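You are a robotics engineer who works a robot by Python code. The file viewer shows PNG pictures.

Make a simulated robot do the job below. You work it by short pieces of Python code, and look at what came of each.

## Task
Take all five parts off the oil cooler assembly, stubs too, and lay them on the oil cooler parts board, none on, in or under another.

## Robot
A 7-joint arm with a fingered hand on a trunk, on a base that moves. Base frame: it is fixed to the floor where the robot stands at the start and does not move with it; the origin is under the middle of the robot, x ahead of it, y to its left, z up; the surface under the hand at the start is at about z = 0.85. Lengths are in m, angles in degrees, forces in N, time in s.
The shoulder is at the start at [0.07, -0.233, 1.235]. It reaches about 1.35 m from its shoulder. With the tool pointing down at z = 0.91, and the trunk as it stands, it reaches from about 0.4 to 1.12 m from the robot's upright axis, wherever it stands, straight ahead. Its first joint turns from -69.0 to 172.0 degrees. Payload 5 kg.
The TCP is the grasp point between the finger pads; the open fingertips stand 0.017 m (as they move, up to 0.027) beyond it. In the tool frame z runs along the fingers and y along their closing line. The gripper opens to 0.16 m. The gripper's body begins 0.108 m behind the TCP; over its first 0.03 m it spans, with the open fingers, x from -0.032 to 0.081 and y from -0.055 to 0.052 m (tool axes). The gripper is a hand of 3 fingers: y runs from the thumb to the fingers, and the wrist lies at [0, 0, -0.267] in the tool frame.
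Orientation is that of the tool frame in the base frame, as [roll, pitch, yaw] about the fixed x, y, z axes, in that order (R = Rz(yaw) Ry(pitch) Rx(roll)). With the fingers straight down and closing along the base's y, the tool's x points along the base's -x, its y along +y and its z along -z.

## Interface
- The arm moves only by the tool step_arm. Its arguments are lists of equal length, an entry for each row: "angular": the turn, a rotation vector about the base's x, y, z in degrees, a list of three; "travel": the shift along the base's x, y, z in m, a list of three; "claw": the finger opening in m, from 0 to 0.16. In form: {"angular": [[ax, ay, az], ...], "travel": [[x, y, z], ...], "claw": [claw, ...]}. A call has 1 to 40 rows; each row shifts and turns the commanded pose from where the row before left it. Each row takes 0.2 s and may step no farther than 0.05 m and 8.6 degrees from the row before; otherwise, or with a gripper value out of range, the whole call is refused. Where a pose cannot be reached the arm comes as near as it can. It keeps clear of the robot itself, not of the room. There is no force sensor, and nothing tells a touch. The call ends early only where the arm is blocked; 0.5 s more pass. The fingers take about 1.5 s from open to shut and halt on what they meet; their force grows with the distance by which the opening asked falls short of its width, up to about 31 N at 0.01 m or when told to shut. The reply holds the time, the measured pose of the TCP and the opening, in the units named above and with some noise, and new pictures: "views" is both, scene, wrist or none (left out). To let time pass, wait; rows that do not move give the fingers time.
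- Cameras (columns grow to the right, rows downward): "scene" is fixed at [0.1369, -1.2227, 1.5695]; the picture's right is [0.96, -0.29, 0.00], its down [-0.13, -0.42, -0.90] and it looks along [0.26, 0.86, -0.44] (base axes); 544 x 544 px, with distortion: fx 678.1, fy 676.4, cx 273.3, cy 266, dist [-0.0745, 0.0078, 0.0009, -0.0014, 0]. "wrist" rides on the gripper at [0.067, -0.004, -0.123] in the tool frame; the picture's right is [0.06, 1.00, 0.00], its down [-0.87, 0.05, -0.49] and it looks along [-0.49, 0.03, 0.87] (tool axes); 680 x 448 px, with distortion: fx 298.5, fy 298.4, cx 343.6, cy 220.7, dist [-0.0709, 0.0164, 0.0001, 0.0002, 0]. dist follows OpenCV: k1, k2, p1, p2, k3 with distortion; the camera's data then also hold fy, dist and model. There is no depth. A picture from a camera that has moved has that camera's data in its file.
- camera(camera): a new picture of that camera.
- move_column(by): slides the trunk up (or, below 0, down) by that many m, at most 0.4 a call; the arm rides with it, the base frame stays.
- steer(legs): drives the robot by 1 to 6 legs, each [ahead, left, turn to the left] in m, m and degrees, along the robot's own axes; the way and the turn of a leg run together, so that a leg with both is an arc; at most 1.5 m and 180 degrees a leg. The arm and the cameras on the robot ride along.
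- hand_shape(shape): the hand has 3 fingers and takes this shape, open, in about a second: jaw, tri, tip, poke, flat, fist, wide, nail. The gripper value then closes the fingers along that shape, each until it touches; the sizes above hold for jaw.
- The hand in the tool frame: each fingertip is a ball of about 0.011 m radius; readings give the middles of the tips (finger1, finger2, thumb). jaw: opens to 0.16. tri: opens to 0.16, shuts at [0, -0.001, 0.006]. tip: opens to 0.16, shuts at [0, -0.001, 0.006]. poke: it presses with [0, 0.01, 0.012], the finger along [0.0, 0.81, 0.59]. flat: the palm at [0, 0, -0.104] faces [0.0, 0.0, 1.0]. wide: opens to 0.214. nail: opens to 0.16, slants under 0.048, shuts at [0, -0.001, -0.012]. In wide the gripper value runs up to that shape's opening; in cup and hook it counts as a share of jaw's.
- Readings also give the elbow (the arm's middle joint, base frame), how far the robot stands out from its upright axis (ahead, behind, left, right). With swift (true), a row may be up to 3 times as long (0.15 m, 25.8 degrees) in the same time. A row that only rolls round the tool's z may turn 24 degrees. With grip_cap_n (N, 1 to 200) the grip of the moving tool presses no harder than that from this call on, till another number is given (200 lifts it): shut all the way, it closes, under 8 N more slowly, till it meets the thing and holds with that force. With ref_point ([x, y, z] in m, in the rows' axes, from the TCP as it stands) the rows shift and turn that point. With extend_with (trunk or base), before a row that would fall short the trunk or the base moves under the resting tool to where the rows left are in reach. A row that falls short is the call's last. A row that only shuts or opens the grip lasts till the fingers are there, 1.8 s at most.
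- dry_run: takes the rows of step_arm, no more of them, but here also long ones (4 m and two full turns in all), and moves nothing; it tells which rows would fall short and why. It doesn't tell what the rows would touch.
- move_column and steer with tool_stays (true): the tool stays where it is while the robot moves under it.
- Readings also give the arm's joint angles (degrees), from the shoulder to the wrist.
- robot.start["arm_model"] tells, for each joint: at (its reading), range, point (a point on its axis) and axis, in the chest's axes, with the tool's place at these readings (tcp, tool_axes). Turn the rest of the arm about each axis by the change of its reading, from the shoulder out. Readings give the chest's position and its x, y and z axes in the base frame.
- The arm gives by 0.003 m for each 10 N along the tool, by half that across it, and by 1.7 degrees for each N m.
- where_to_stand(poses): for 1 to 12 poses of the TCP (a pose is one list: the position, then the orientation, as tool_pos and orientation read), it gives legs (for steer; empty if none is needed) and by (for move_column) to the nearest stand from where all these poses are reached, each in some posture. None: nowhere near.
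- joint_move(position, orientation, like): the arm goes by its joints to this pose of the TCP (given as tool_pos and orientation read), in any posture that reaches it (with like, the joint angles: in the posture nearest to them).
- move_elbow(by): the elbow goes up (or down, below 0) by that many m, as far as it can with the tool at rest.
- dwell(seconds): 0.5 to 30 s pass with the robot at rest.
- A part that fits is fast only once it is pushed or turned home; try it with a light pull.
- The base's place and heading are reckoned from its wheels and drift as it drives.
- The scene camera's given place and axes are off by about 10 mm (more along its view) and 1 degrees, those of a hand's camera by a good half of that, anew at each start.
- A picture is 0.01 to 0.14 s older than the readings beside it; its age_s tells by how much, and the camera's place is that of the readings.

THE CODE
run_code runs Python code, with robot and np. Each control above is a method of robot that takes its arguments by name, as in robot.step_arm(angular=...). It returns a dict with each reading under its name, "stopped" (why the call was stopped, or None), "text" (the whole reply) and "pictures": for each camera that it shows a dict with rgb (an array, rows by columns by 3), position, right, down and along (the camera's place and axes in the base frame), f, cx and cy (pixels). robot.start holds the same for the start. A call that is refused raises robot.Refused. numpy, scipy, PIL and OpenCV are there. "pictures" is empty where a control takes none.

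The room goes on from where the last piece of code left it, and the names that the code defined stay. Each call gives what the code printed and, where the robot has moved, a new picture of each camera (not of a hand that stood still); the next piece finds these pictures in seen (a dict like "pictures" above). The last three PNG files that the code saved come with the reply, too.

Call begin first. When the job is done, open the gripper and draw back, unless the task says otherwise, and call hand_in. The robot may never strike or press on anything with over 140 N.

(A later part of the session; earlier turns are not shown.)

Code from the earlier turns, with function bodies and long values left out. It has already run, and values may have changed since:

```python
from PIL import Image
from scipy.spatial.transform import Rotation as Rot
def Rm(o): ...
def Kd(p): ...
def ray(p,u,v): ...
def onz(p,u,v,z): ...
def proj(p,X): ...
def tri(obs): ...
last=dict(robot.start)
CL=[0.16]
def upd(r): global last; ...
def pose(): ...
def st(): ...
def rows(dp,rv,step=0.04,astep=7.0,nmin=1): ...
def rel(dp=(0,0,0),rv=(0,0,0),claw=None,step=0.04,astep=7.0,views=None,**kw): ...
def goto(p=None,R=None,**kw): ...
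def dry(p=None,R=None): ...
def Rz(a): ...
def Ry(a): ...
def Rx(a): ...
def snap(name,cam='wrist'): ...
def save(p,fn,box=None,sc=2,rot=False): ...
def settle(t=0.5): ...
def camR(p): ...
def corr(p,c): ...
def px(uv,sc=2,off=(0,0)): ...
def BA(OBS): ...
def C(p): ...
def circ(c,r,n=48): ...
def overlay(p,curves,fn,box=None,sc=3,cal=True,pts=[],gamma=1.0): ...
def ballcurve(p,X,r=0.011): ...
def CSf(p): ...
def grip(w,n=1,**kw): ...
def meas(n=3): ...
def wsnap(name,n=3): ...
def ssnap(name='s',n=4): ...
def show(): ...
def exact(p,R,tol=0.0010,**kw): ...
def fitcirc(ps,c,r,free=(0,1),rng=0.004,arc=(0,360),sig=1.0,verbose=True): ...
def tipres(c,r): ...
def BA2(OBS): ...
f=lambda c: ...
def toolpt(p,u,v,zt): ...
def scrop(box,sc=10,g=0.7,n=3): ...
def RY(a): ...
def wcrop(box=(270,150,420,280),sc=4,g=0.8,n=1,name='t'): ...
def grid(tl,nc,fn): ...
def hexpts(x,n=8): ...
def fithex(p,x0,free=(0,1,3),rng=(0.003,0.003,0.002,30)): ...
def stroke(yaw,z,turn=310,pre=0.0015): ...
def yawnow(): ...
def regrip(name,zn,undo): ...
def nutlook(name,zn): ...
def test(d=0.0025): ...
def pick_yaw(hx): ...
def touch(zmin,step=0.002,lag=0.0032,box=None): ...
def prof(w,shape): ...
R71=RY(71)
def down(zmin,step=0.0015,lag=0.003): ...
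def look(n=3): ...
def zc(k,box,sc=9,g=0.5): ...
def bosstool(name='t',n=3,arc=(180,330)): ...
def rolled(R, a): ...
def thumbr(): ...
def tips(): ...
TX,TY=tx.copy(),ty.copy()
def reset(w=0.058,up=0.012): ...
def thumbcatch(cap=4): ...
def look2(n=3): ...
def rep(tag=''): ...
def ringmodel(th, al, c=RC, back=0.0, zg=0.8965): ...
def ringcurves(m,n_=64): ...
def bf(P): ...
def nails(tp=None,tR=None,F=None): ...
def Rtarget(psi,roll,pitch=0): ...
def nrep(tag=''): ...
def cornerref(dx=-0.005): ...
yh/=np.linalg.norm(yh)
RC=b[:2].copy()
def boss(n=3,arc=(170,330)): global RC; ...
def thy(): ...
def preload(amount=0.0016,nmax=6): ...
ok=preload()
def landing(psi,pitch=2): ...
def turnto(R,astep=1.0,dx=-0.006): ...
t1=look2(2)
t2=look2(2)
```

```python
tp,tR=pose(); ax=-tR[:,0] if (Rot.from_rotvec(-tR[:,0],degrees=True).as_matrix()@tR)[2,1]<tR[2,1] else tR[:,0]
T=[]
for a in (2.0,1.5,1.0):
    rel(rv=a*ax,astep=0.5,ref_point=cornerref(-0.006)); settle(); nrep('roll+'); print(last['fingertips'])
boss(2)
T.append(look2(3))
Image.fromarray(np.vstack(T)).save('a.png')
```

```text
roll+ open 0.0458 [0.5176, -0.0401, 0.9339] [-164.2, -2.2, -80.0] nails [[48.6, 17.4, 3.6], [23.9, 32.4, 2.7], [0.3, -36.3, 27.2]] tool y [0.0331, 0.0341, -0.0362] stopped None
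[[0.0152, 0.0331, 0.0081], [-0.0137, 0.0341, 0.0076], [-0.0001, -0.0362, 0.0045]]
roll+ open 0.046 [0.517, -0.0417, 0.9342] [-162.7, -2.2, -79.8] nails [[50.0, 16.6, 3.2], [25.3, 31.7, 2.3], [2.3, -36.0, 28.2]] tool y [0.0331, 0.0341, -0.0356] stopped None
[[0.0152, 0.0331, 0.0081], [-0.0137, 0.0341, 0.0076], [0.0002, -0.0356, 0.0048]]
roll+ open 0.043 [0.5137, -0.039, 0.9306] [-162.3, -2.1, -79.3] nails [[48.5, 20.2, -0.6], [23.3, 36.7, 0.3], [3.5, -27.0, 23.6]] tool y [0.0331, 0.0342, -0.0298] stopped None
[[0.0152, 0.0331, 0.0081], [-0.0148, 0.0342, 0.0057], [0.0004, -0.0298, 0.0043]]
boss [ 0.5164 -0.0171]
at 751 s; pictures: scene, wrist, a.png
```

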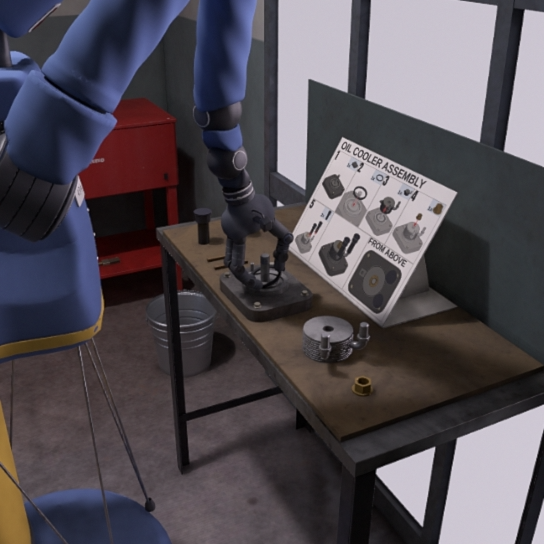

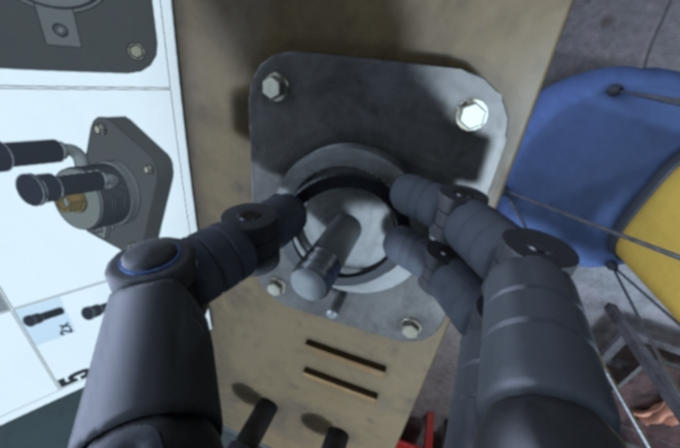

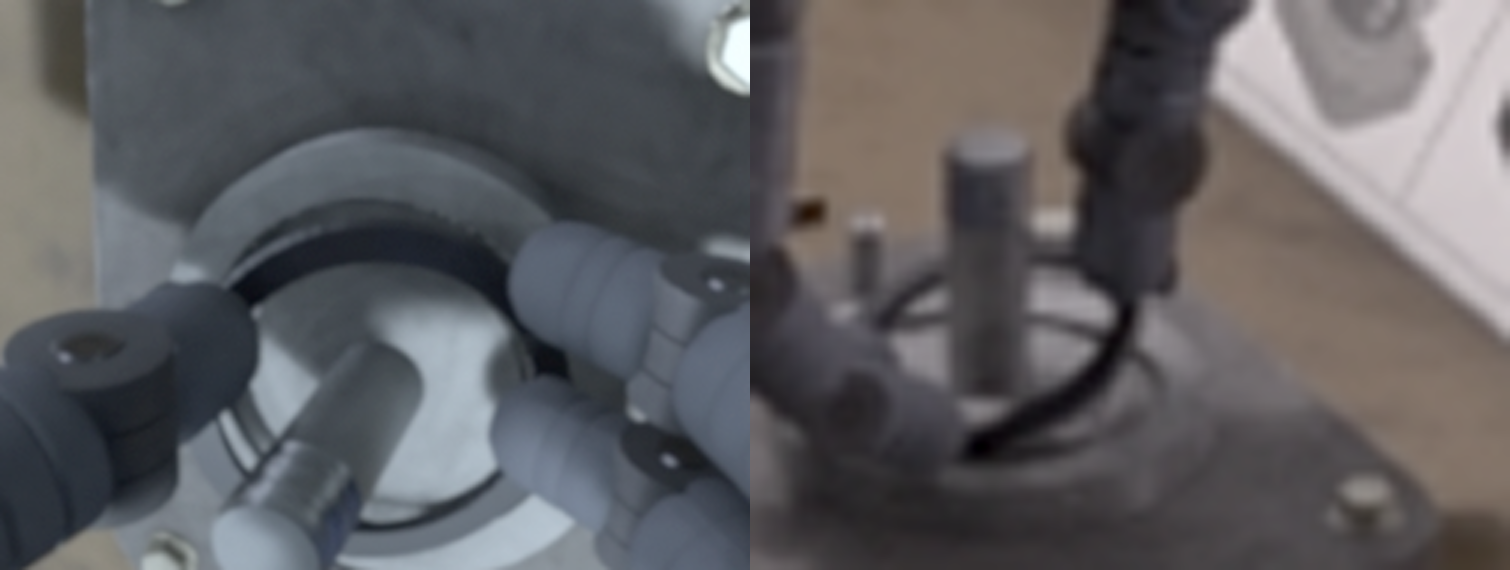

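```python
p=wsnap('t',6)
b=fitcirc(p,[*RC,0.9005],0.0506,free=(0,1),rng=0.003,arc=(170,330)); RC=b[:2].copy()
nrep(); print(last['joint angles'],last['elbow'],last['trunk travel left (down, up)'])
N,B=nails(); tp,tR=pose()
nl=[np.array([n-0.0065*tR[:,0],n+0.0065*tR[:,0]]) for n in N]
overlay(p,ringcurves(ringmodel(19,0,b))+[circ(b[:3],0.0506),circ(b[:3],0.039)]+nl,'a.png',box=(250,130,440,310),sc=6,gamma=0.6)
Image.fromarray(wcrop((250,130,440,310),sc=6,g=0.5,n=6)).save('b.png')
Image.fromarray(scrop((232,245,302,300),sc=16,n=8,g=0.6)).save('c.png')
```

```text
circle [ 0.5139 -0.0194  0.9005  0.0506] 0.333
 open 0.043 [0.5137, -0.039, 0.9306] [-162.3, -2.1, -79.3] nails [[45.3, 7.7, -0.6], [20.1, 24.1, 0.3], [0.3, -39.6, 23.6]] tool y [0.0331, 0.0342, -0.0298] stopped None
[145.0, -1.6, -143.4, 144.0, -26.9, -10.7, 19.4] [0.4178, -0.1948, 1.6791] [-0.625, 0.315]
at 751 s; pictures: a.png, b.png, c.png
```

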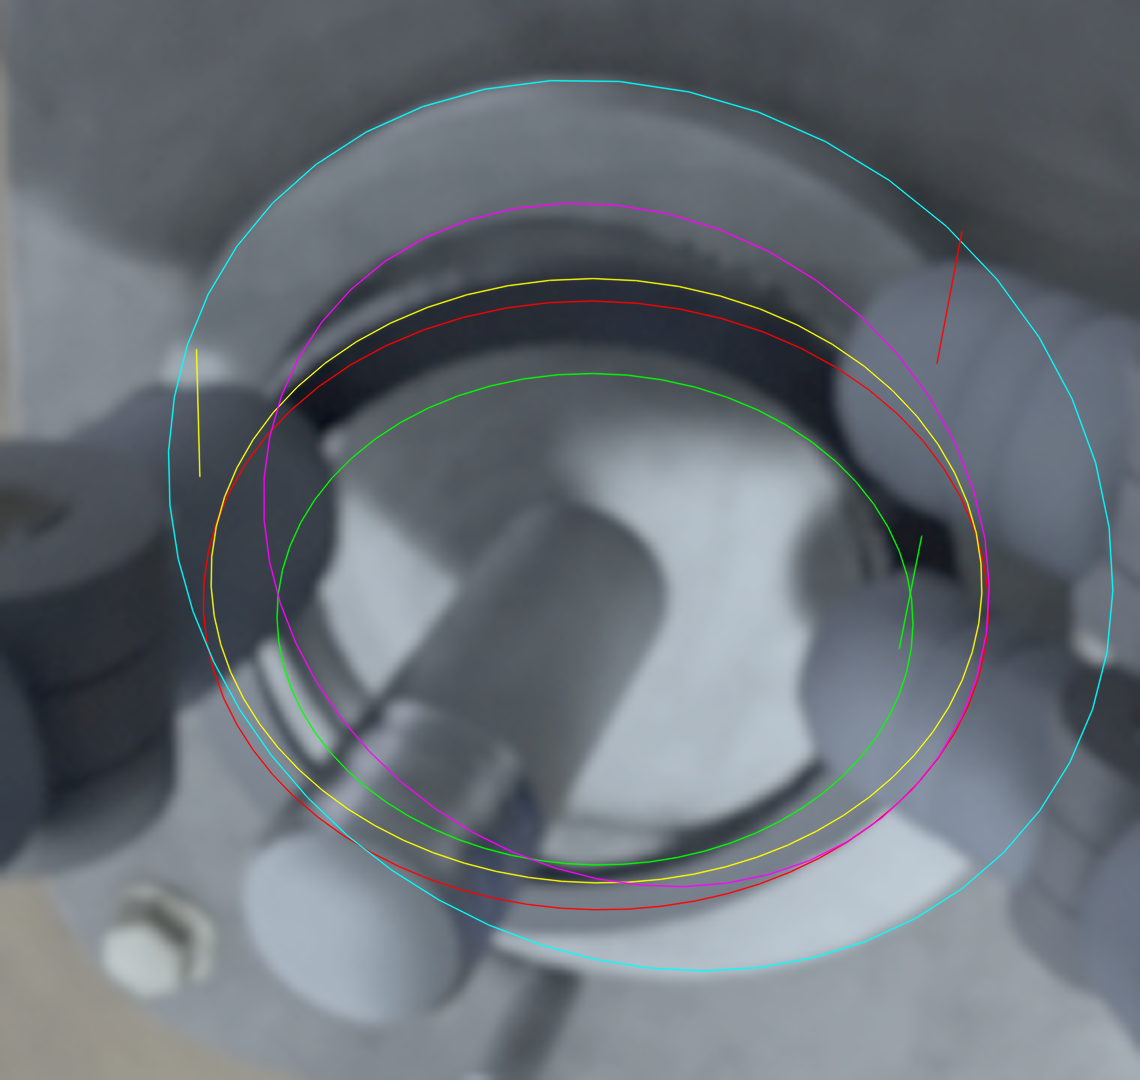

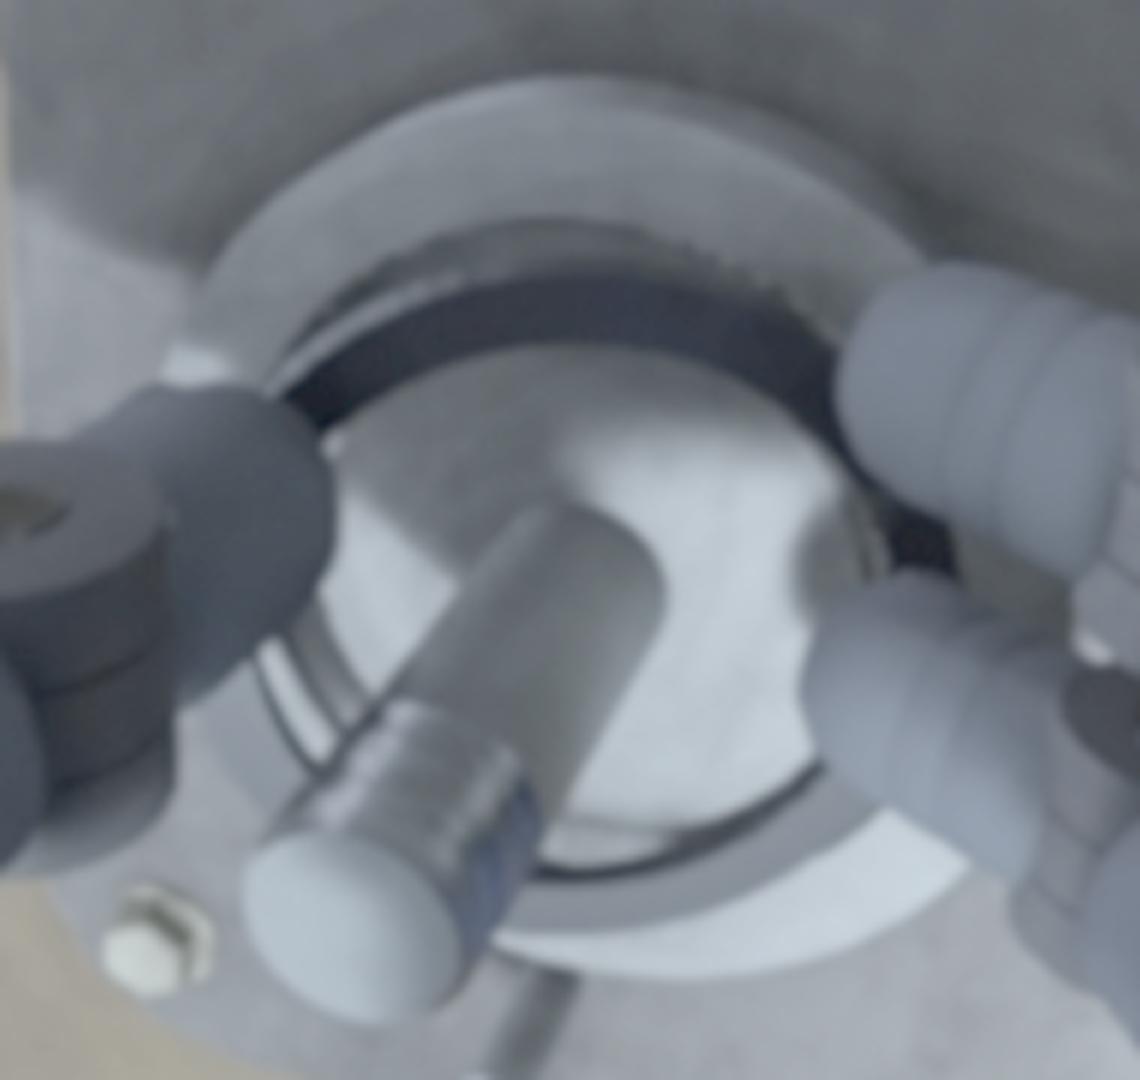

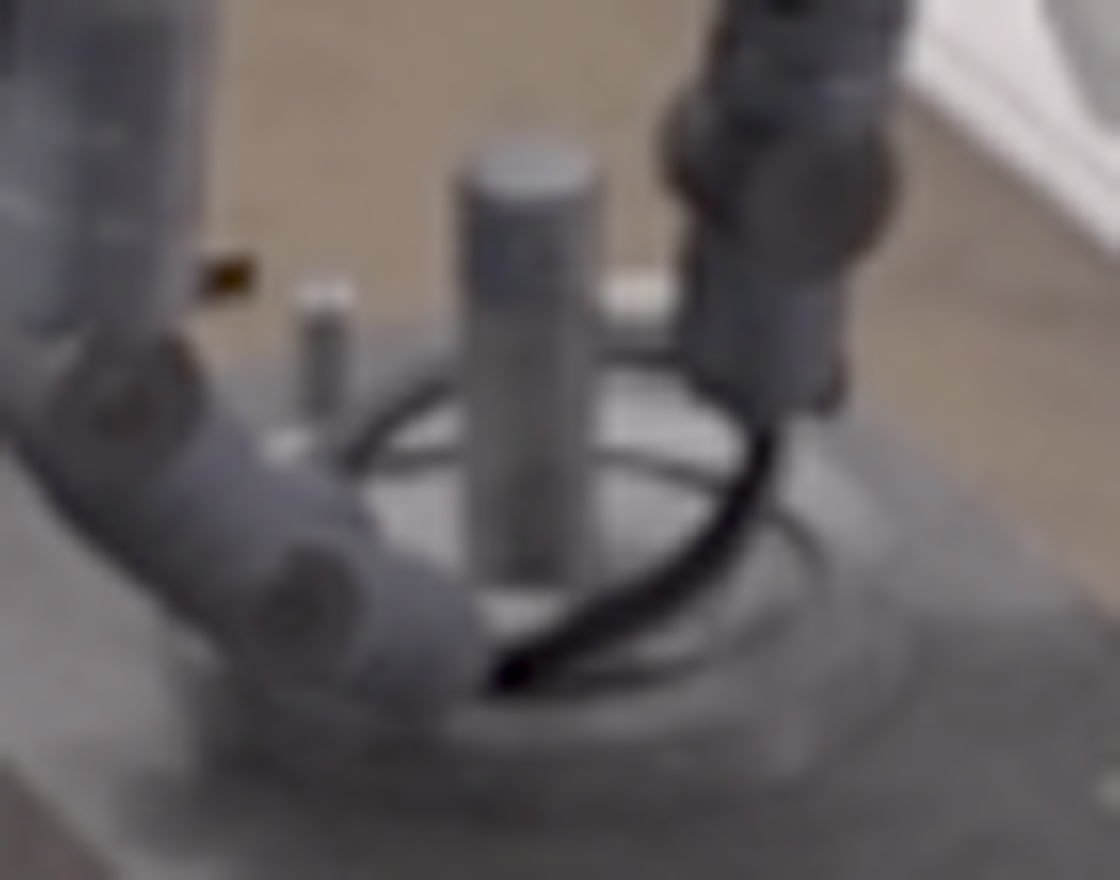

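```python
RC=np.array([0.5164,-0.0171])
settle(1.0); nrep('wait'); print(last['fingertips'],last['joint angles'])
for a in (2.0,2.0):
    rel(rv=-a*ax,astep=0.5,ref_point=cornerref(-0.006)); settle(); nrep('roll-'); print(last['fingertips'],last['joint angles'])
Image.fromarray(look2(3)).save('a.png')
```

```text
wait open 0.0434 [0.512, -0.0383, 0.9326] [-162.5, -1.9, -79.1] nails [[48.2, 11.2, 1.4], [21.2, 25.1, 3.0], [2.4, -37.5, 26.4]] tool y [0.0331, 0.031, -0.0316] stopped None
[[0.0152, 0.0331, 0.0081], [-0.0151, 0.031, 0.0061], [0.0006, -0.0316, 0.0039]] [144.9, -1.7, -143.4, 144.0, -26.9, -10.6, 19.4]
roll- open 0.0457 [0.509, -0.0423, 0.9332] [-164.7, -2.3, -79.1] nails [[53.7, 13.7, 3.2], [28.0, 30.2, 3.6], [5.5, -36.9, 24.3]] tool y [0.0331, 0.0341, -0.0331] stopped None
[[0.0152, 0.0331, 0.0081], [-0.0153, 0.0341, 0.0061], [-0.0005, -0.0331, 0.0055]] [141.2, 4.0, -138.4, 143.4, -34.5, -7.2, 18.4]
roll- open 0.0445 [0.5108, -0.0429, 0.9325] [-166.9, -2.2, -79.1] nails [[54.2, 12.8, 3.5], [28.4, 29.3, 4.0], [5.6, -38.6, 23.0]] tool y [0.0331, 0.0341, -0.0334] stopped None
[[0.0152, 0.0331, 0.0081], [-0.0153, 0.0341, 0.0061], [-0.0005, -0.0334, 0.0045]] [136.7, 9.3, -133.2, 142.3, -42.1, -4.3, 16.9]
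at 755 s; pictures: scene, wrist, a.png
```

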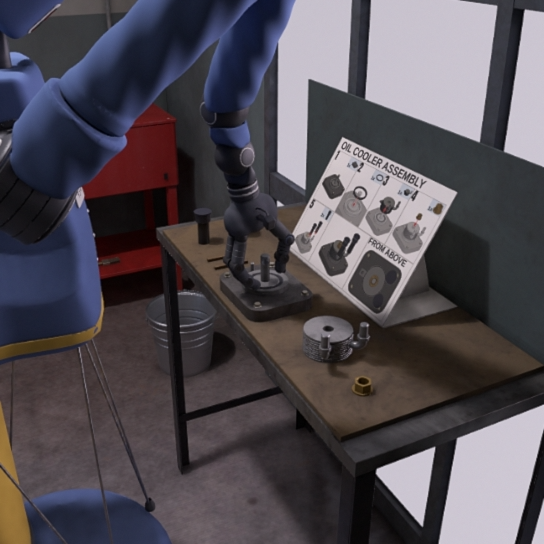

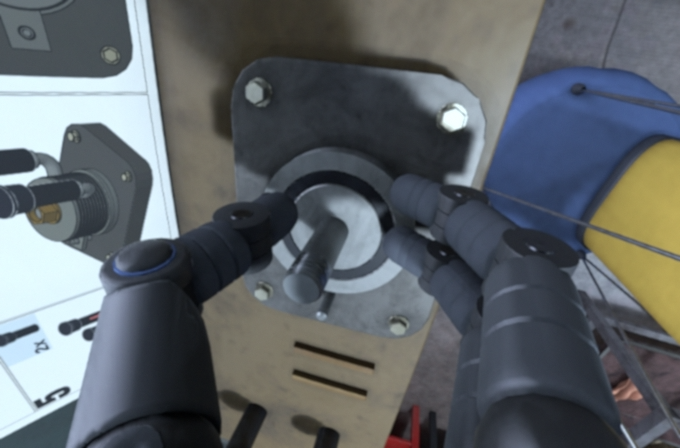

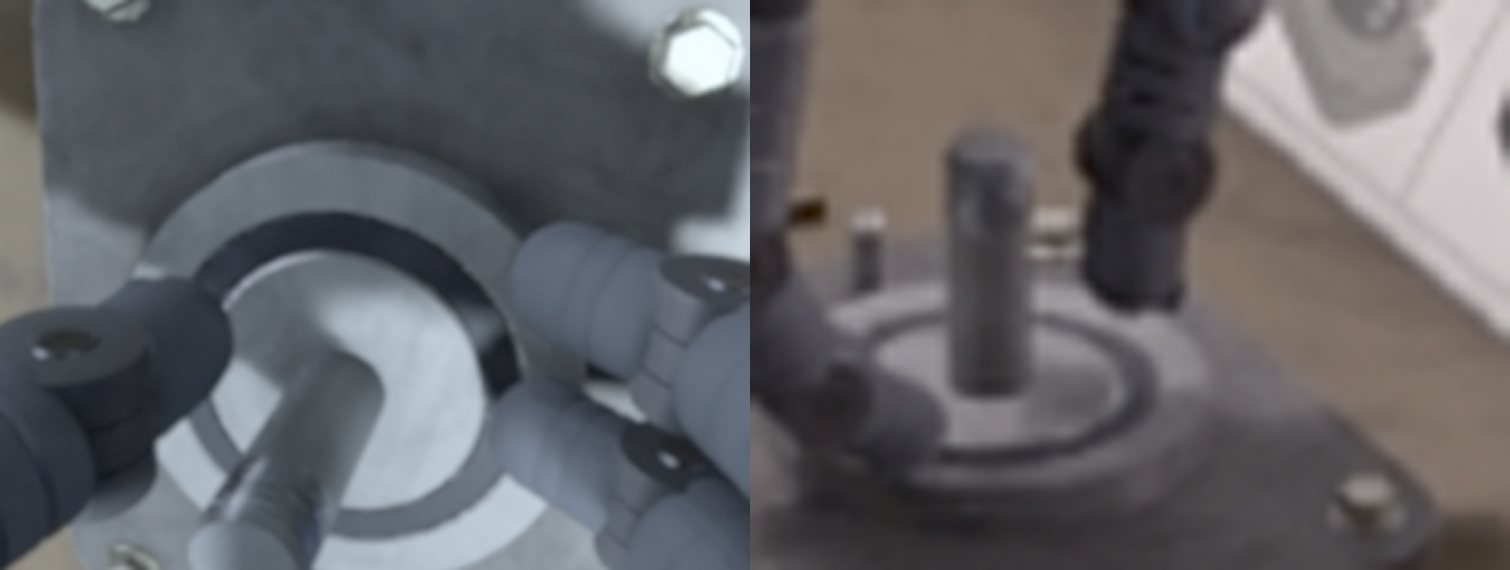

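```python
rel([0,0,0.055],step=0.006); grip(0.07,grip_cap_n=200)
goto(np.r_[RC,0.995],R71,step=0.01,astep=3); settle()
p=wsnap('t',4)
b=fitcirc(p,[*RC,0.9005],0.0506,free=(0,1),rng=0.005); RC=b[:2].copy()
b2=fitcirc(p,[*RC,0.9005],0.0385,free=(0,1),rng=0.002)
overlay(p,[circ(b[:3],0.0506),circ(b[:3],0.039)],'a.png',box=(200,40,500,300),sc=4,gamma=0.7,pts=[np.r_[RC+0.063*np.array([np.cos(np.radians(99)),np.sin(np.radians(99))]),0.915]])
st(); print(last['joint angles'],last['elbow'])
```

```text
circle [ 0.5174 -0.0174  0.9005  0.0506] 0.457
circle [ 0.5172 -0.0181  0.9005  0.0385] 0.609
t 762.0 pos [0.5154, -0.0176, 0.994] ori [-179.9, 0.2, -108.8] open 0.0687 q [137.3, 15.5, -126.9, 133.8, -44.6, 19.5, 40.0]
[137.3, 15.5, -126.9, 133.8, -44.6, 19.5, 40.0] [0.4596, -0.3543, 1.624]
at 762 s; pictures: scene, wrist, a.png
```

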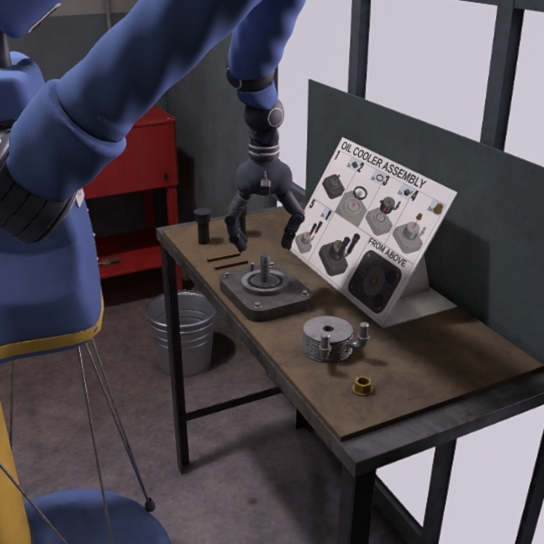

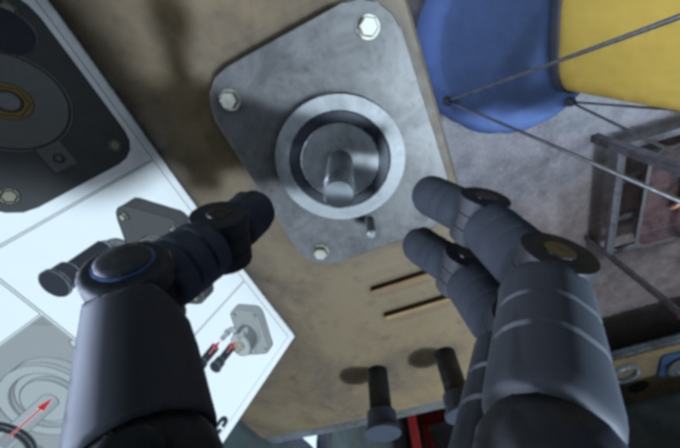

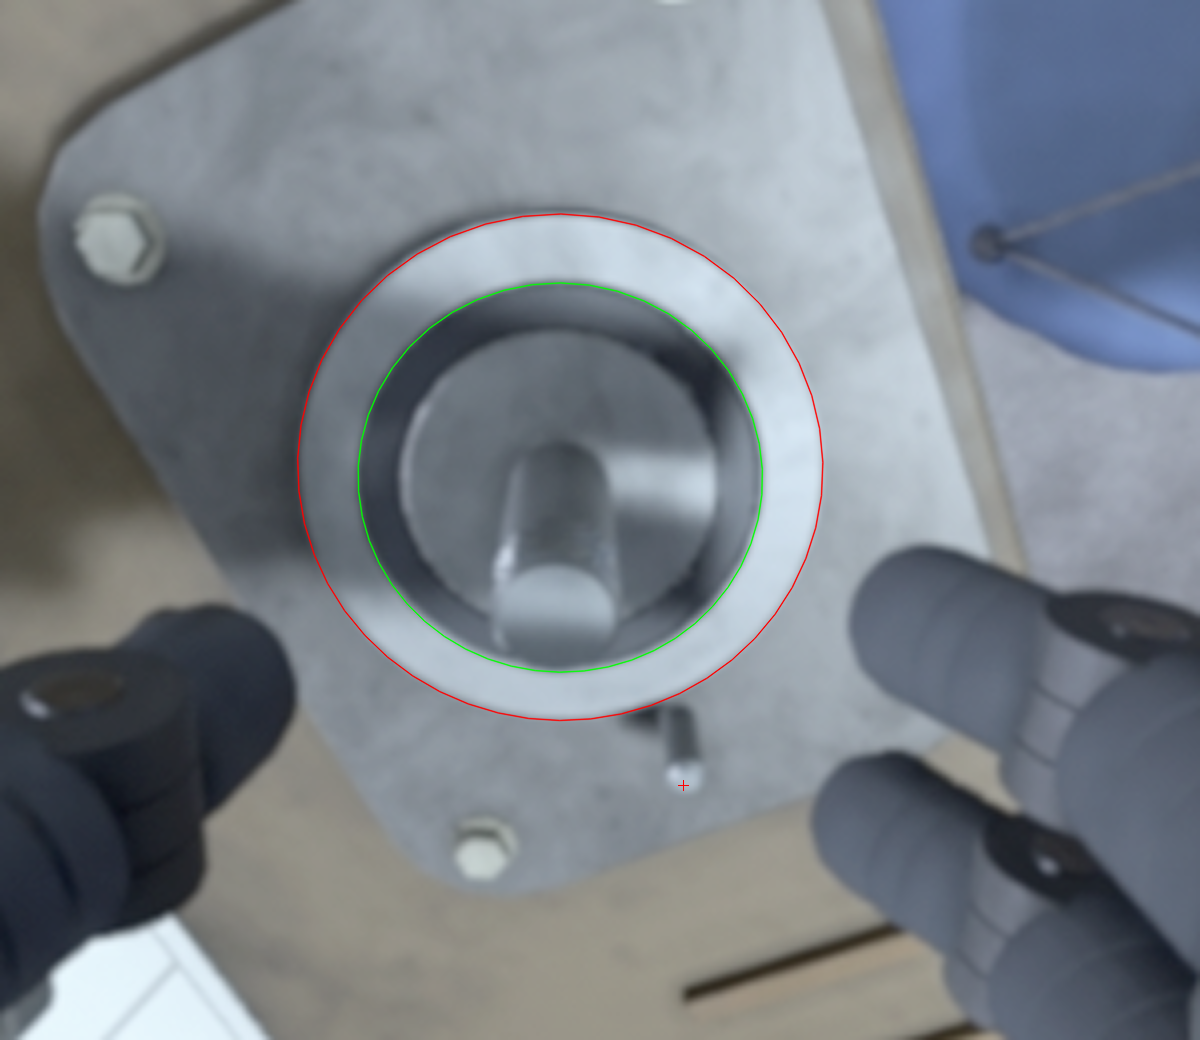

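```python
exact(np.r_[RC,0.931]+0.003*TY,R71,step=0.008,tol=0.0012)
grip(0.0,grip_cap_n=12); settle(1.0); rep('pipe')
d=np.array([0.5456,-0.024])-RC
rel(np.r_[d,0],step=0.002); settle(); rep('slid')
grip(0.058,grip_cap_n=200); rel([0,0,0.03],step=0.008); settle()
RC=np.array([0.5456,-0.024])
p=wsnap('t',4)
b=fitcirc(p,[*RC,0.9005],0.0506,free=(0,1),rng=0.006); RC=b[:2].copy()
overlay(p,[circ(b[:3],0.0506),circ(b[:3],0.039)],'a.png',box=(200,40,500,300),sc=4,gamma=0.7,pts=[np.r_[RC+0.063*np.array([np.cos(np.radians(99)),np.sin(np.radians(99))]),0.915]])
```

```text
t 764.6 pos [0.5138, -0.0168, 0.931] ori [179.7, -0.2, -109.0] open 0.0687 q [129.0, 14.9, -126.5, 133.4, -47.7, 12.5, 40.0]
pipe open 0.0076 [0.5146, -0.0187, 0.9287] [179.7, -0.2, -109.0] tips [[17.5, 9.1, 23.1], [-12.9, 10.6, 24.2], [1.8, -19.2, 23.7]] tool y [0.0068, 0.0083, -0.0215]
slid open 0.005 [0.5369, -0.0205, 0.9319] [179.0, -0.4, -108.8] tips [[12.1, -4.5, 23.0], [-17.4, -3.7, 24.1], [-3.8, -31.3, 29.8]] tool y [0.0148, 0.0156, -0.0119]
circle [ 0.5437 -0.0196  0.9005  0.0506] 0.232
at 776 s; pictures: scene, wrist, a.png
```

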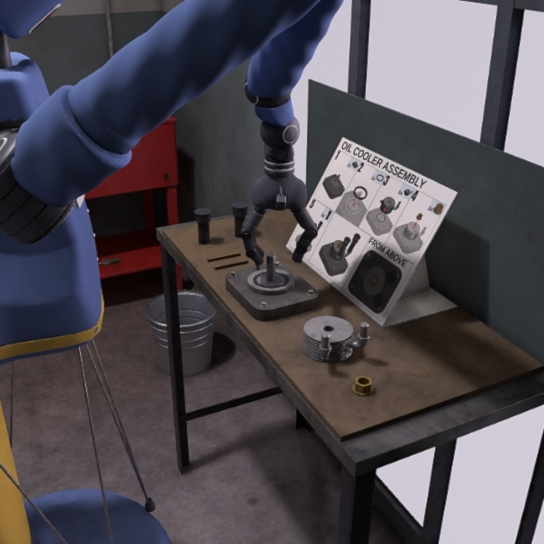

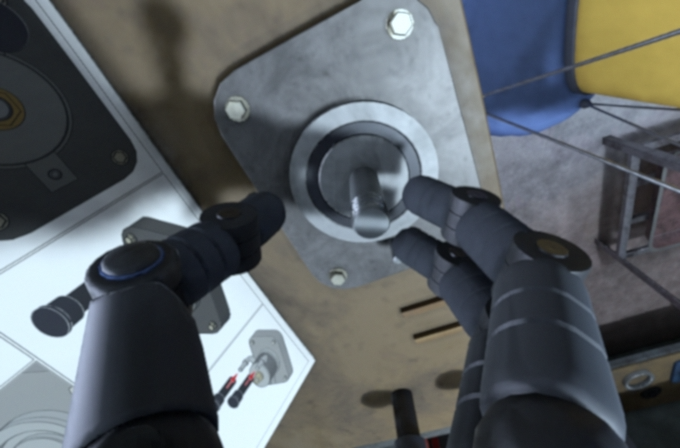

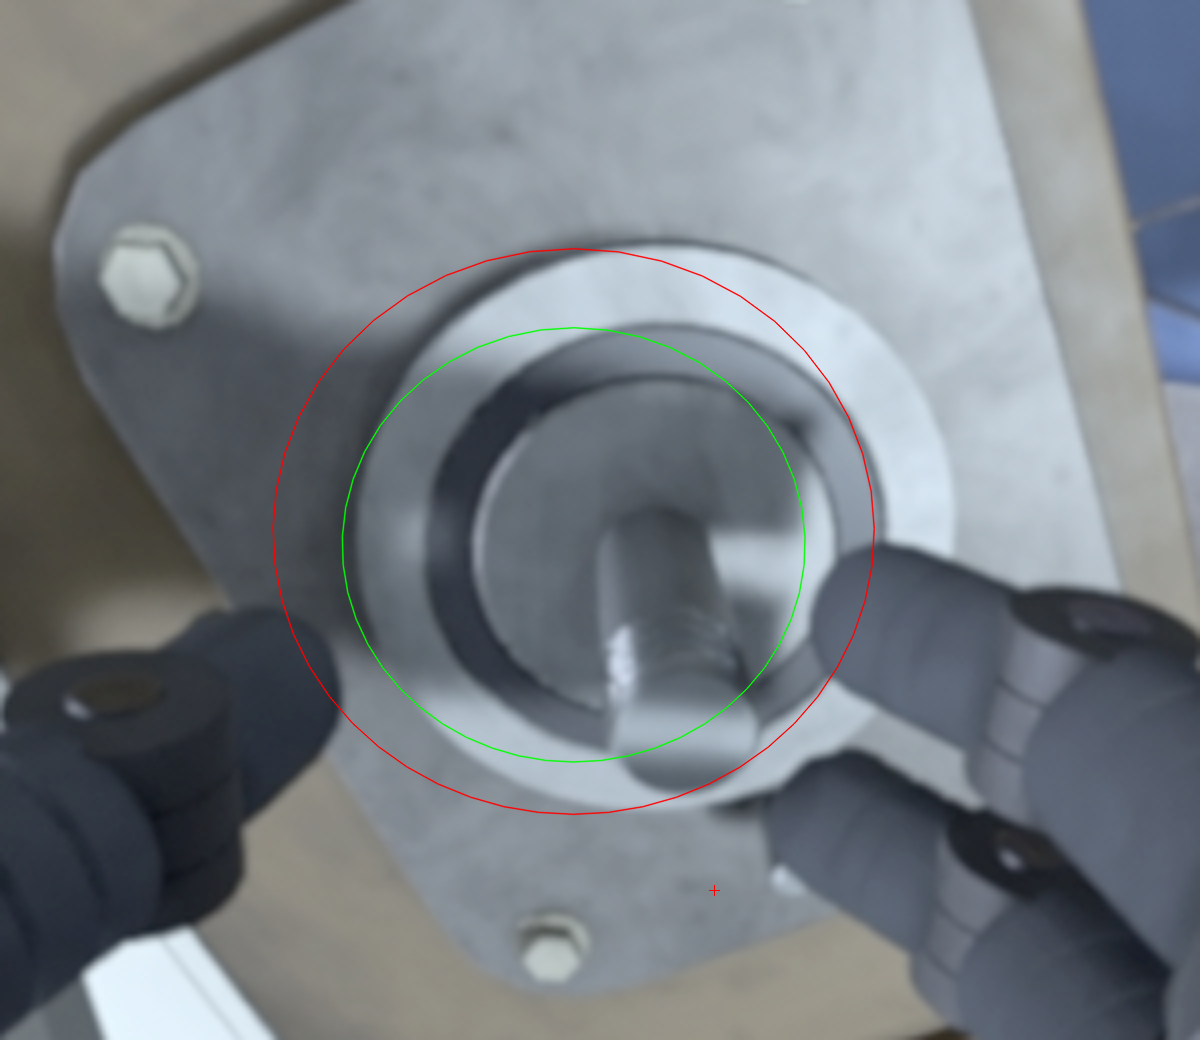

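```python
RC=np.array([0.529,-0.017]); b=boss(4,arc=(0,360)); b=boss(4,arc=(0,360))
exact(np.r_[RC,0.929]+0.002*TY,R71,step=0.008,tol=0.0012)
grip(0.0,grip_cap_n=200); settle(0.5); rep('pipe')
d=np.array([0.5456,-0.024])-RC
rel(np.r_[d*(1+0.006/np.linalg.norm(d)),0],step=0.002); settle(); rep('slid')
b=boss(3,arc=(200,320)) if False else None
grip(0.058); rel([0,0,0.03],step=0.008); settle()
p=wsnap('t',4)
b=fitcirc(p,[0.541,-0.022,0.9005],0.0506,free=(0,1),rng=0.008); RC=b[:2].copy()
overlay(p,[circ(b[:3],0.0506),circ(b[:3],0.039)],'a.png',box=(200,40,500,300),sc=4,gamma=0.7,pts=[np.r_[RC+0.063*np.array([np.cos(np.radians(99)),np.sin(np.radians(99))]),0.915]])
```

```text
boss [ 0.5303 -0.0165]
boss [ 0.5303 -0.0165]
t 779.7 pos [0.5287, -0.0164, 0.9296] ori [-180.0, 0.3, -109.1] open 0.0583 q [128.5, 15.2, -126.8, 132.1, -47.8, 12.3, 38.5]
pipe open 0.0118 [0.529, -0.0167, 0.929] [-180.0, 0.3, -109.1] tips [[15.4, 13.5, 23.2], [-14.8, 6.5, 26.4], [0.8, -18.6, 24.3]] tool y [0.0123, 0.0054, -0.0197]
slid open 0.0062 [0.544, -0.0218, 0.9304] [179.3, -0.1, -109.0] tips [[15.4, 5.0, 22.5], [-14.2, -14.7, 28.1], [1.0, -25.0, 29.2]] tool y [0.0196, 0.0, -0.0103]
circle [ 0.5344 -0.0197  0.9005  0.0506] 0.447
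at 789 s; pictures: scene, wrist, a.png
```

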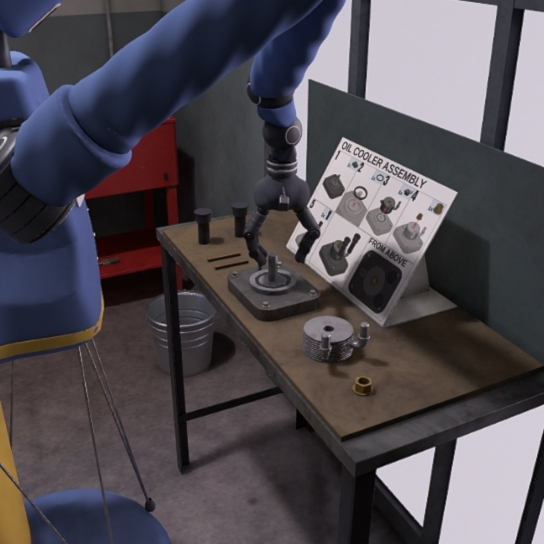

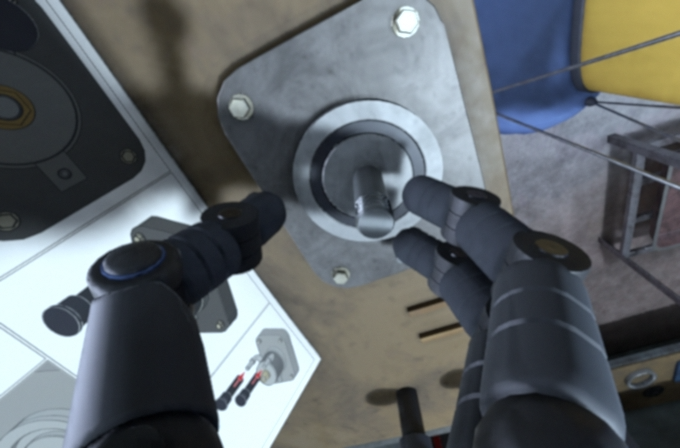

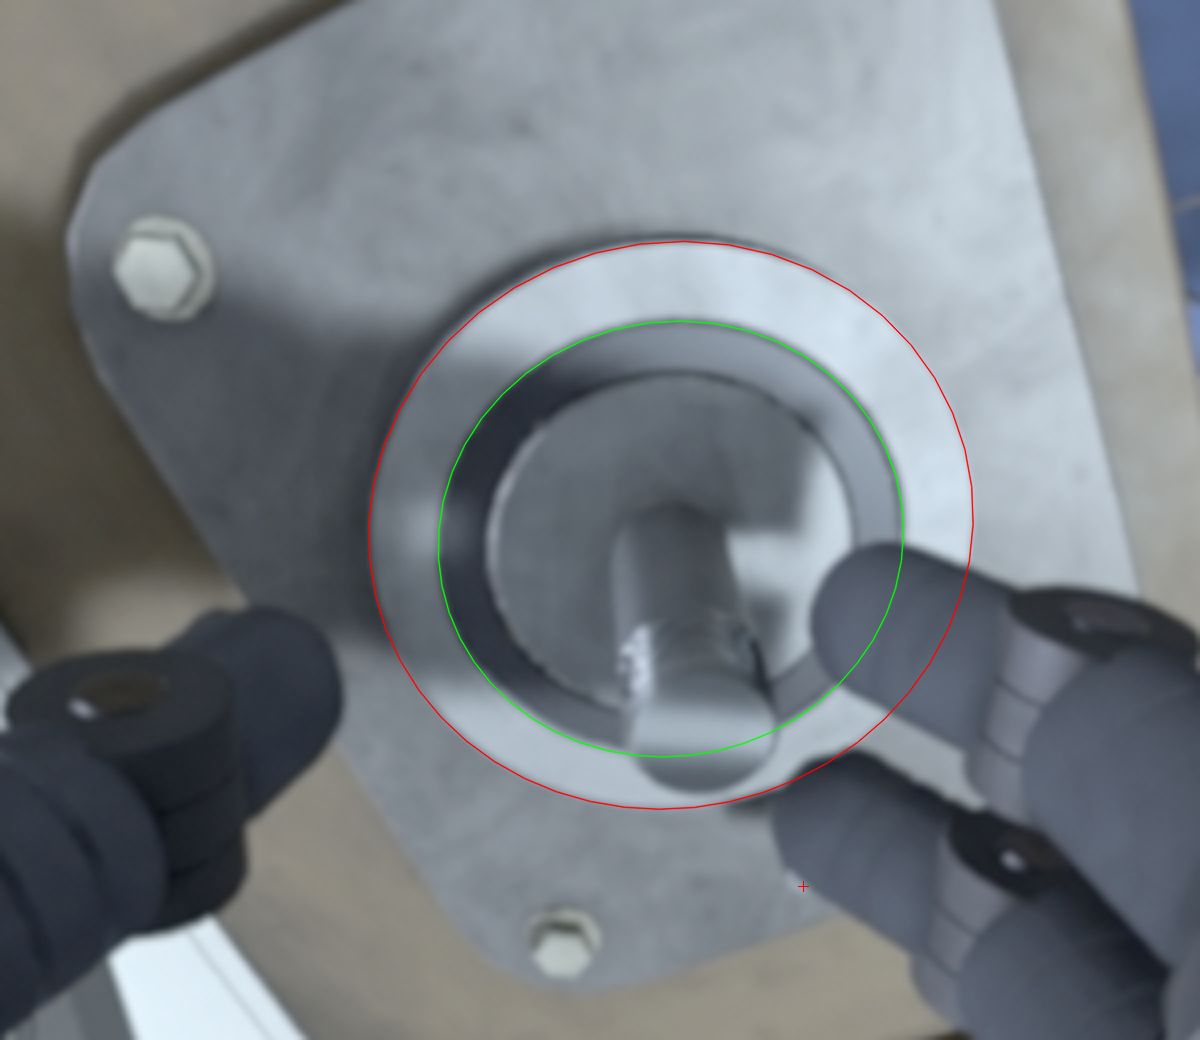

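```python
grip(0.050)
Rt=Rtarget(33,21,2)
F=np.array(last['fingertips']); print(F)
def fromb(X,Y,Z): return np.r_[RC,0.9005]+(X*TX+Y*TY+np.array([0,0,Z]))/1000
ph=np.radians(40); tgt=fromb(45*np.sin(ph),45*np.cos(ph),0)
pt=tgt-Rt@(F[1]+[0,0.0005,0.014])
N2,B2=nails(pt,Rt,F); print(bf(N2),bf(B2))
rel([0,0,0.03],step=0.008)
goto(pt+[0,0,0.07],Rt,step=0.01,astep=3)
exact(pt+[0,0,0.006],Rt,step=0.006,tol=0.0012)
zc=last['tool_pos'][2]
for i in range(12):
    rel([0,0,-0.001],step=0.0005); zc-=0.001
    N,B=nails(); print(i,'cmd',round(zc,4),last['tool_pos'],last['orientation'],'f2 nail',bf(N)[1],'f1z',bf(N)[0,2],last['fingertips'][:2])
    if last['tool_pos'][2]-zc>0.0045: break
Image.fromarray(look2(3)).save('a.png')
```

```text
[[ 0.0143  0.0348  0.0061]
 [-0.015   0.0358  0.0058]
 [ 0.0006 -0.0367  0.0045]]
[[ 53.1  18.    1. ]
 [ 28.9  34.5   0. ]
 [  3.  -34.   30. ]] [[ 55.2  22.   14.3]
 [ 31.   38.6  13.2]
 [  7.5 -26.1  40.9]]
t 802.0 pos [0.5275, -0.041, 0.9516] ori [-160.3, -2.0, -77.6] open 0.051 q [149.2, -3.2, -146.5, 144.0, -21.8, -10.6, 16.3]
0 cmd 0.9506 [0.5269, -0.0429, 0.9521] [-160.3, -1.9, -77.6] f2 nail [26.8 30.3 20.2] f1z 21.3 [[0.0143, 0.0348, 0.0061], [-0.015, 0.0358, 0.0058]]
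1 cmd 0.9496 [0.5268, -0.0424, 0.9521] [-160.3, -2.1, -77.6] f2 nail [26.5 30.5 20.2] f1z 21.3 [[0.0143, 0.0348, 0.0061], [-0.015, 0.0358, 0.0058]]
2 cmd 0.9486 [0.527, -0.0422, 0.9501] [-160.3, -2.1, -77.6] f2 nail [26.2 30.3 18.2] f1z 19.3 [[0.0143, 0.0348, 0.0061], [-0.015, 0.0358, 0.0058]]
3 cmd 0.9476 [0.5267, -0.0426, 0.9496] [-160.3, -2.1, -77.6] f2 nail [26.7 30.5 17.7] f1z 18.8 [[0.0143, 0.0348, 0.0061], [-0.015, 0.0358, 0.0058]]
4 cmd 0.9466 [0.5277, -0.0423, 0.9483] [-160.3, -2.0, -77.5] f2 nail [26.1 29.7 16.4] f1z 17.5 [[0.0143, 0.0348, 0.0061], [-0.015, 0.0358, 0.0058]]
5 cmd 0.9456 [0.5274, -0.0418, 0.9483] [-160.3, -2.0, -77.6] f2 nail [25.6 30.1 16.4] f1z 17.5 [[0.0143, 0.0348, 0.0061], [-0.015, 0.0358, 0.0058]]
6 cmd 0.9446 [0.5272, -0.0423, 0.9482] [-160.3, -2.0, -77.6] f2 nail [26.2 30.2 16.3] f1z 17.4 [[0.0143, 0.0348, 0.0061], [-0.015, 0.0358, 0.0058]]
7 cmd 0.9436 [0.5281, -0.0421, 0.9457] [-160.3, -2.0, -77.6] f2 nail [25.7 29.4 13.8] f1z 14.9 [[0.0143, 0.0348, 0.0061], [-0.015, 0.0358, 0.0058]]
8 cmd 0.9426 [0.5263, -0.0428, 0.9449] [-160.3, -2.0, -77.6] f2 nail [26.9 30.8 13. ] f1z 14.1 [[0.0143, 0.0348, 0.0061], [-0.015, 0.0358, 0.0058]]
9 cmd 0.9416 [0.5267, -0.0403, 0.941] [-160.3, -2.0, -77.6] f2 nail [24.5 31.3  9.1] f1z 10.2 [[0.0143, 0.0348, 0.0061], [-0.015, 0.0358, 0.0058]]
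10 cmd 0.9406 [0.5259, -0.042, 0.9416] [-160.3, -2.0, -77.6] f2 nail [26.3 31.5  9.7] f1z 10.8 [[0.0143, 0.0348, 0.0061], [-0.015, 0.0358, 0.0058]]
11 cmd 0.9396 [0.5262, -0.0416, 0.9401] [-160.3, -2.0, -77.6] f2 nail [25.8 31.3  8.2] f1z 9.3 [[0.0143, 0.0348, 0.0061], [-0.015, 0.0358, 0.0058]]
at 811 s; pictures: scene, wrist, a.png
```

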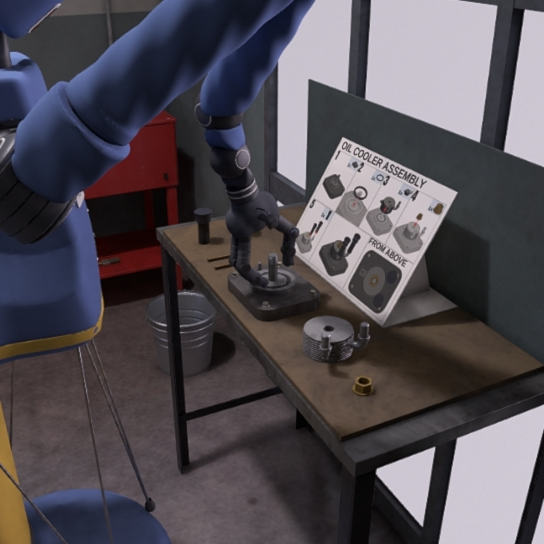

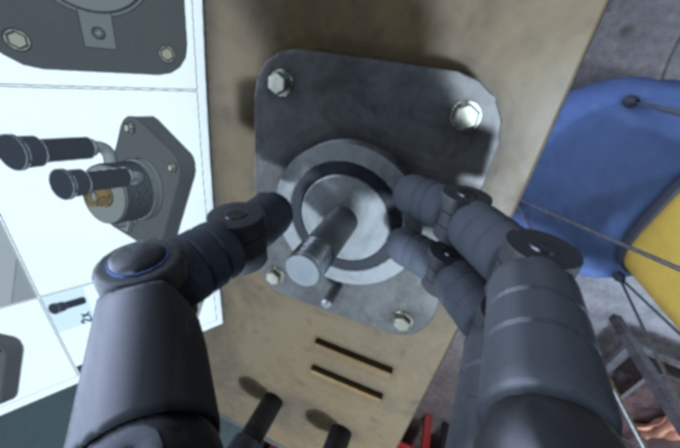

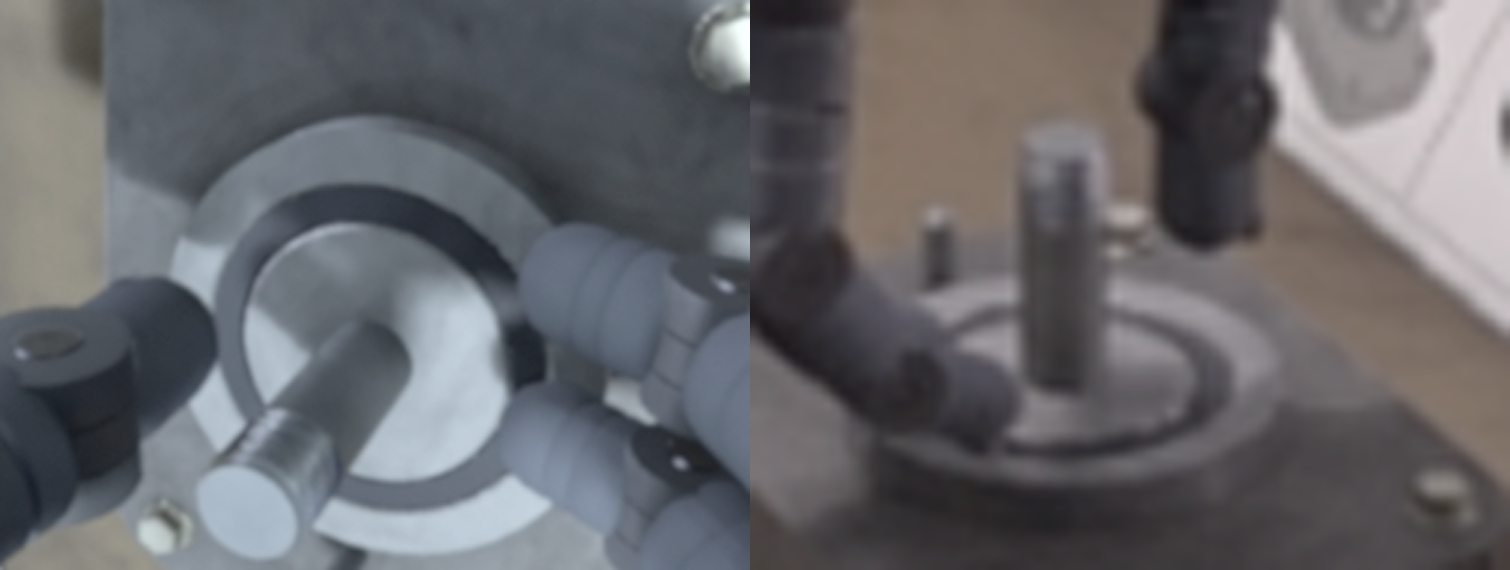

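```python
am=robot.start['arm_model']; print(am if len(str(am))<2500 else str(am)[:2500])
rel([0,0,0.06],step=0.008); st(); print(last['text'])
goto(np.r_[RC,1.02],R71,step=0.01,astep=3); st()
print(last['chest position'],last['elbow'])
```

```text
{'at': [131.94, -1.2, -99.71, 85.08, -83.67, 42.48, 85.02], 'range': [[-66.0, 170.0], [-23.0, 147.0], [-147.0, 147.0], [2.0, 144.0], [-84.0, 84.0], [-115.0, 115.0], [-172.0, 172.0]], 'point': [[0.0647, -0.1442, 0.0009], [0.0647, -0.2321, 0.001], [0.1895, -0.2285, 0.1141], [0.4844, -0.1829, 0.3728], [0.5803, 0.2319, 0.3639], [0.6442, 0.2263, 0.2949], [0.6446, 0.2262, 0.2399]], 'axis': [[0.0, -1.0, 0.0009], [0.6716, -0.0006, -0.7409], [0.7408, 0.0215, 0.6714], [-0.6646, 0.1692, 0.7278], [0.7296, -0.0631, 0.6809], [0.0869, 0.9962, -0.0007], [0.0075, -0.0014, -1.0]], 'slides': [False, False, False, False, False, False, False], 'tcp': [0.6462, 0.2259, 0.0282], 'tool_axes': [[-1.0, 0.0, -0.0075], [0.0, 1.0, -0.0014], [0.0075, -0.0014, -1.0]]}
t 813.9 pos [0.5263, -0.0411, 1.0] ori [-160.4, -2.2, -77.5] open 0.051 q [156.1, -1.6, -146.2, 144.0, -19.8, -3.8, 15.2]
clock: 813.9
tool_pos: [0.5263, -0.0411, 1.0]
orientation: [-160.4, -2.2, -77.5]
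opening: 0.051
shape: jaw
fingertips: [[0.0143, 0.0348, 0.0061], [-0.015, 0.0358, 0.0058], [0.0006, -0.0367, 0.0045]]
joint angles: [156.1, -1.6, -146.2, 144.0, -19.8, -3.8, 15.2]
elbow: [0.3268, -0.1988, 1.7335]
joints allow a turn about the tool's z of: [0.0, -180.0]
trunk travel left (down, up): [-0.625, 0.315]
robot x, y, heading: [-0.0056, -0.0015, -0.1]
stands out: [0.592, 0.28, 0.28, 0.314]
chest position: [0.0032, -0.0025, 1.2338]
chest axes: [[1.0, 0.0, -0.003], [0.0, 1.0, 0.0019], [0.003, -0.0019, 1.0]]
t 817.6 pos [0.5362, -0.0218, 1.0201] ori [179.9, 0.1, -108.9] open 0.051 q [140.3, 16.0, -128.3, 131.3, -43.7, 23.6, 37.5]
[0.0045, -0.0025, 1.2331] [0.4387, -0.3581, 1.6428]
at 818 s; pictures: scene, wrist
```

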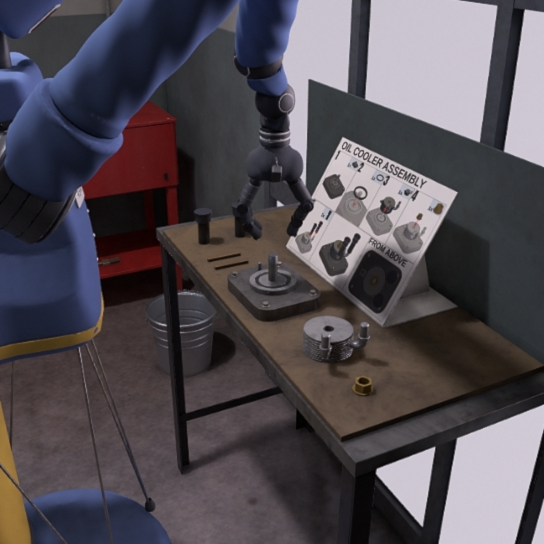

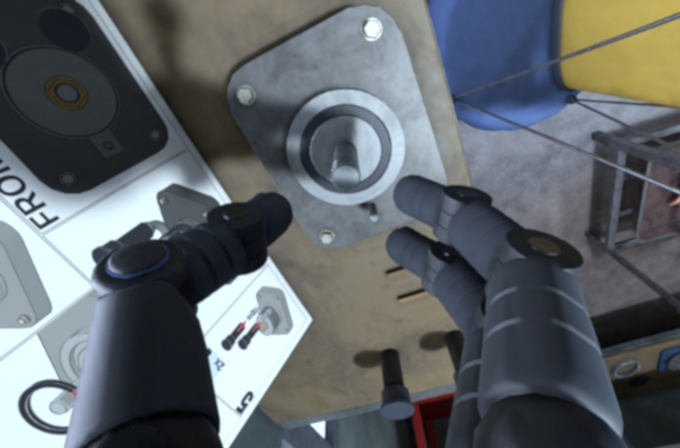

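```python
r=upd(robot.move_column(by=0.28,tool_stays=True)); print(r.get('stopped')); st(); print(last['elbow'],last['chest position'])
print(dry(pt+[0,0,0.03],Rt))
goto(pt+[0,0,0.07],Rt,step=0.01,astep=3); st()
```

```text
None
t 822.3 pos [0.5359, -0.0218, 1.0199] ori [179.9, 0.1, -108.9] open 0.051 q [114.1, 6.9, -140.0, 126.0, -38.7, -4.1, 35.1]
[0.5943, -0.2751, 1.7155] [0.0064, -0.0048, 1.5131]
every row is in reach
fingertips at the last pose, as now bent (base frame): [[0.495, -0.064, 0.945], [0.487, -0.035, 0.944], [0.556, -0.034, 0.972]]
t 825.2 pos [0.5226, -0.0413, 1.0039] ori [-158.7, -1.6, -77.0] open 0.051 q [98.2, 14.4, -128.4, 135.8, -64.5, -39.8, 13.2]
at 825 s; pictures: scene, wrist
```

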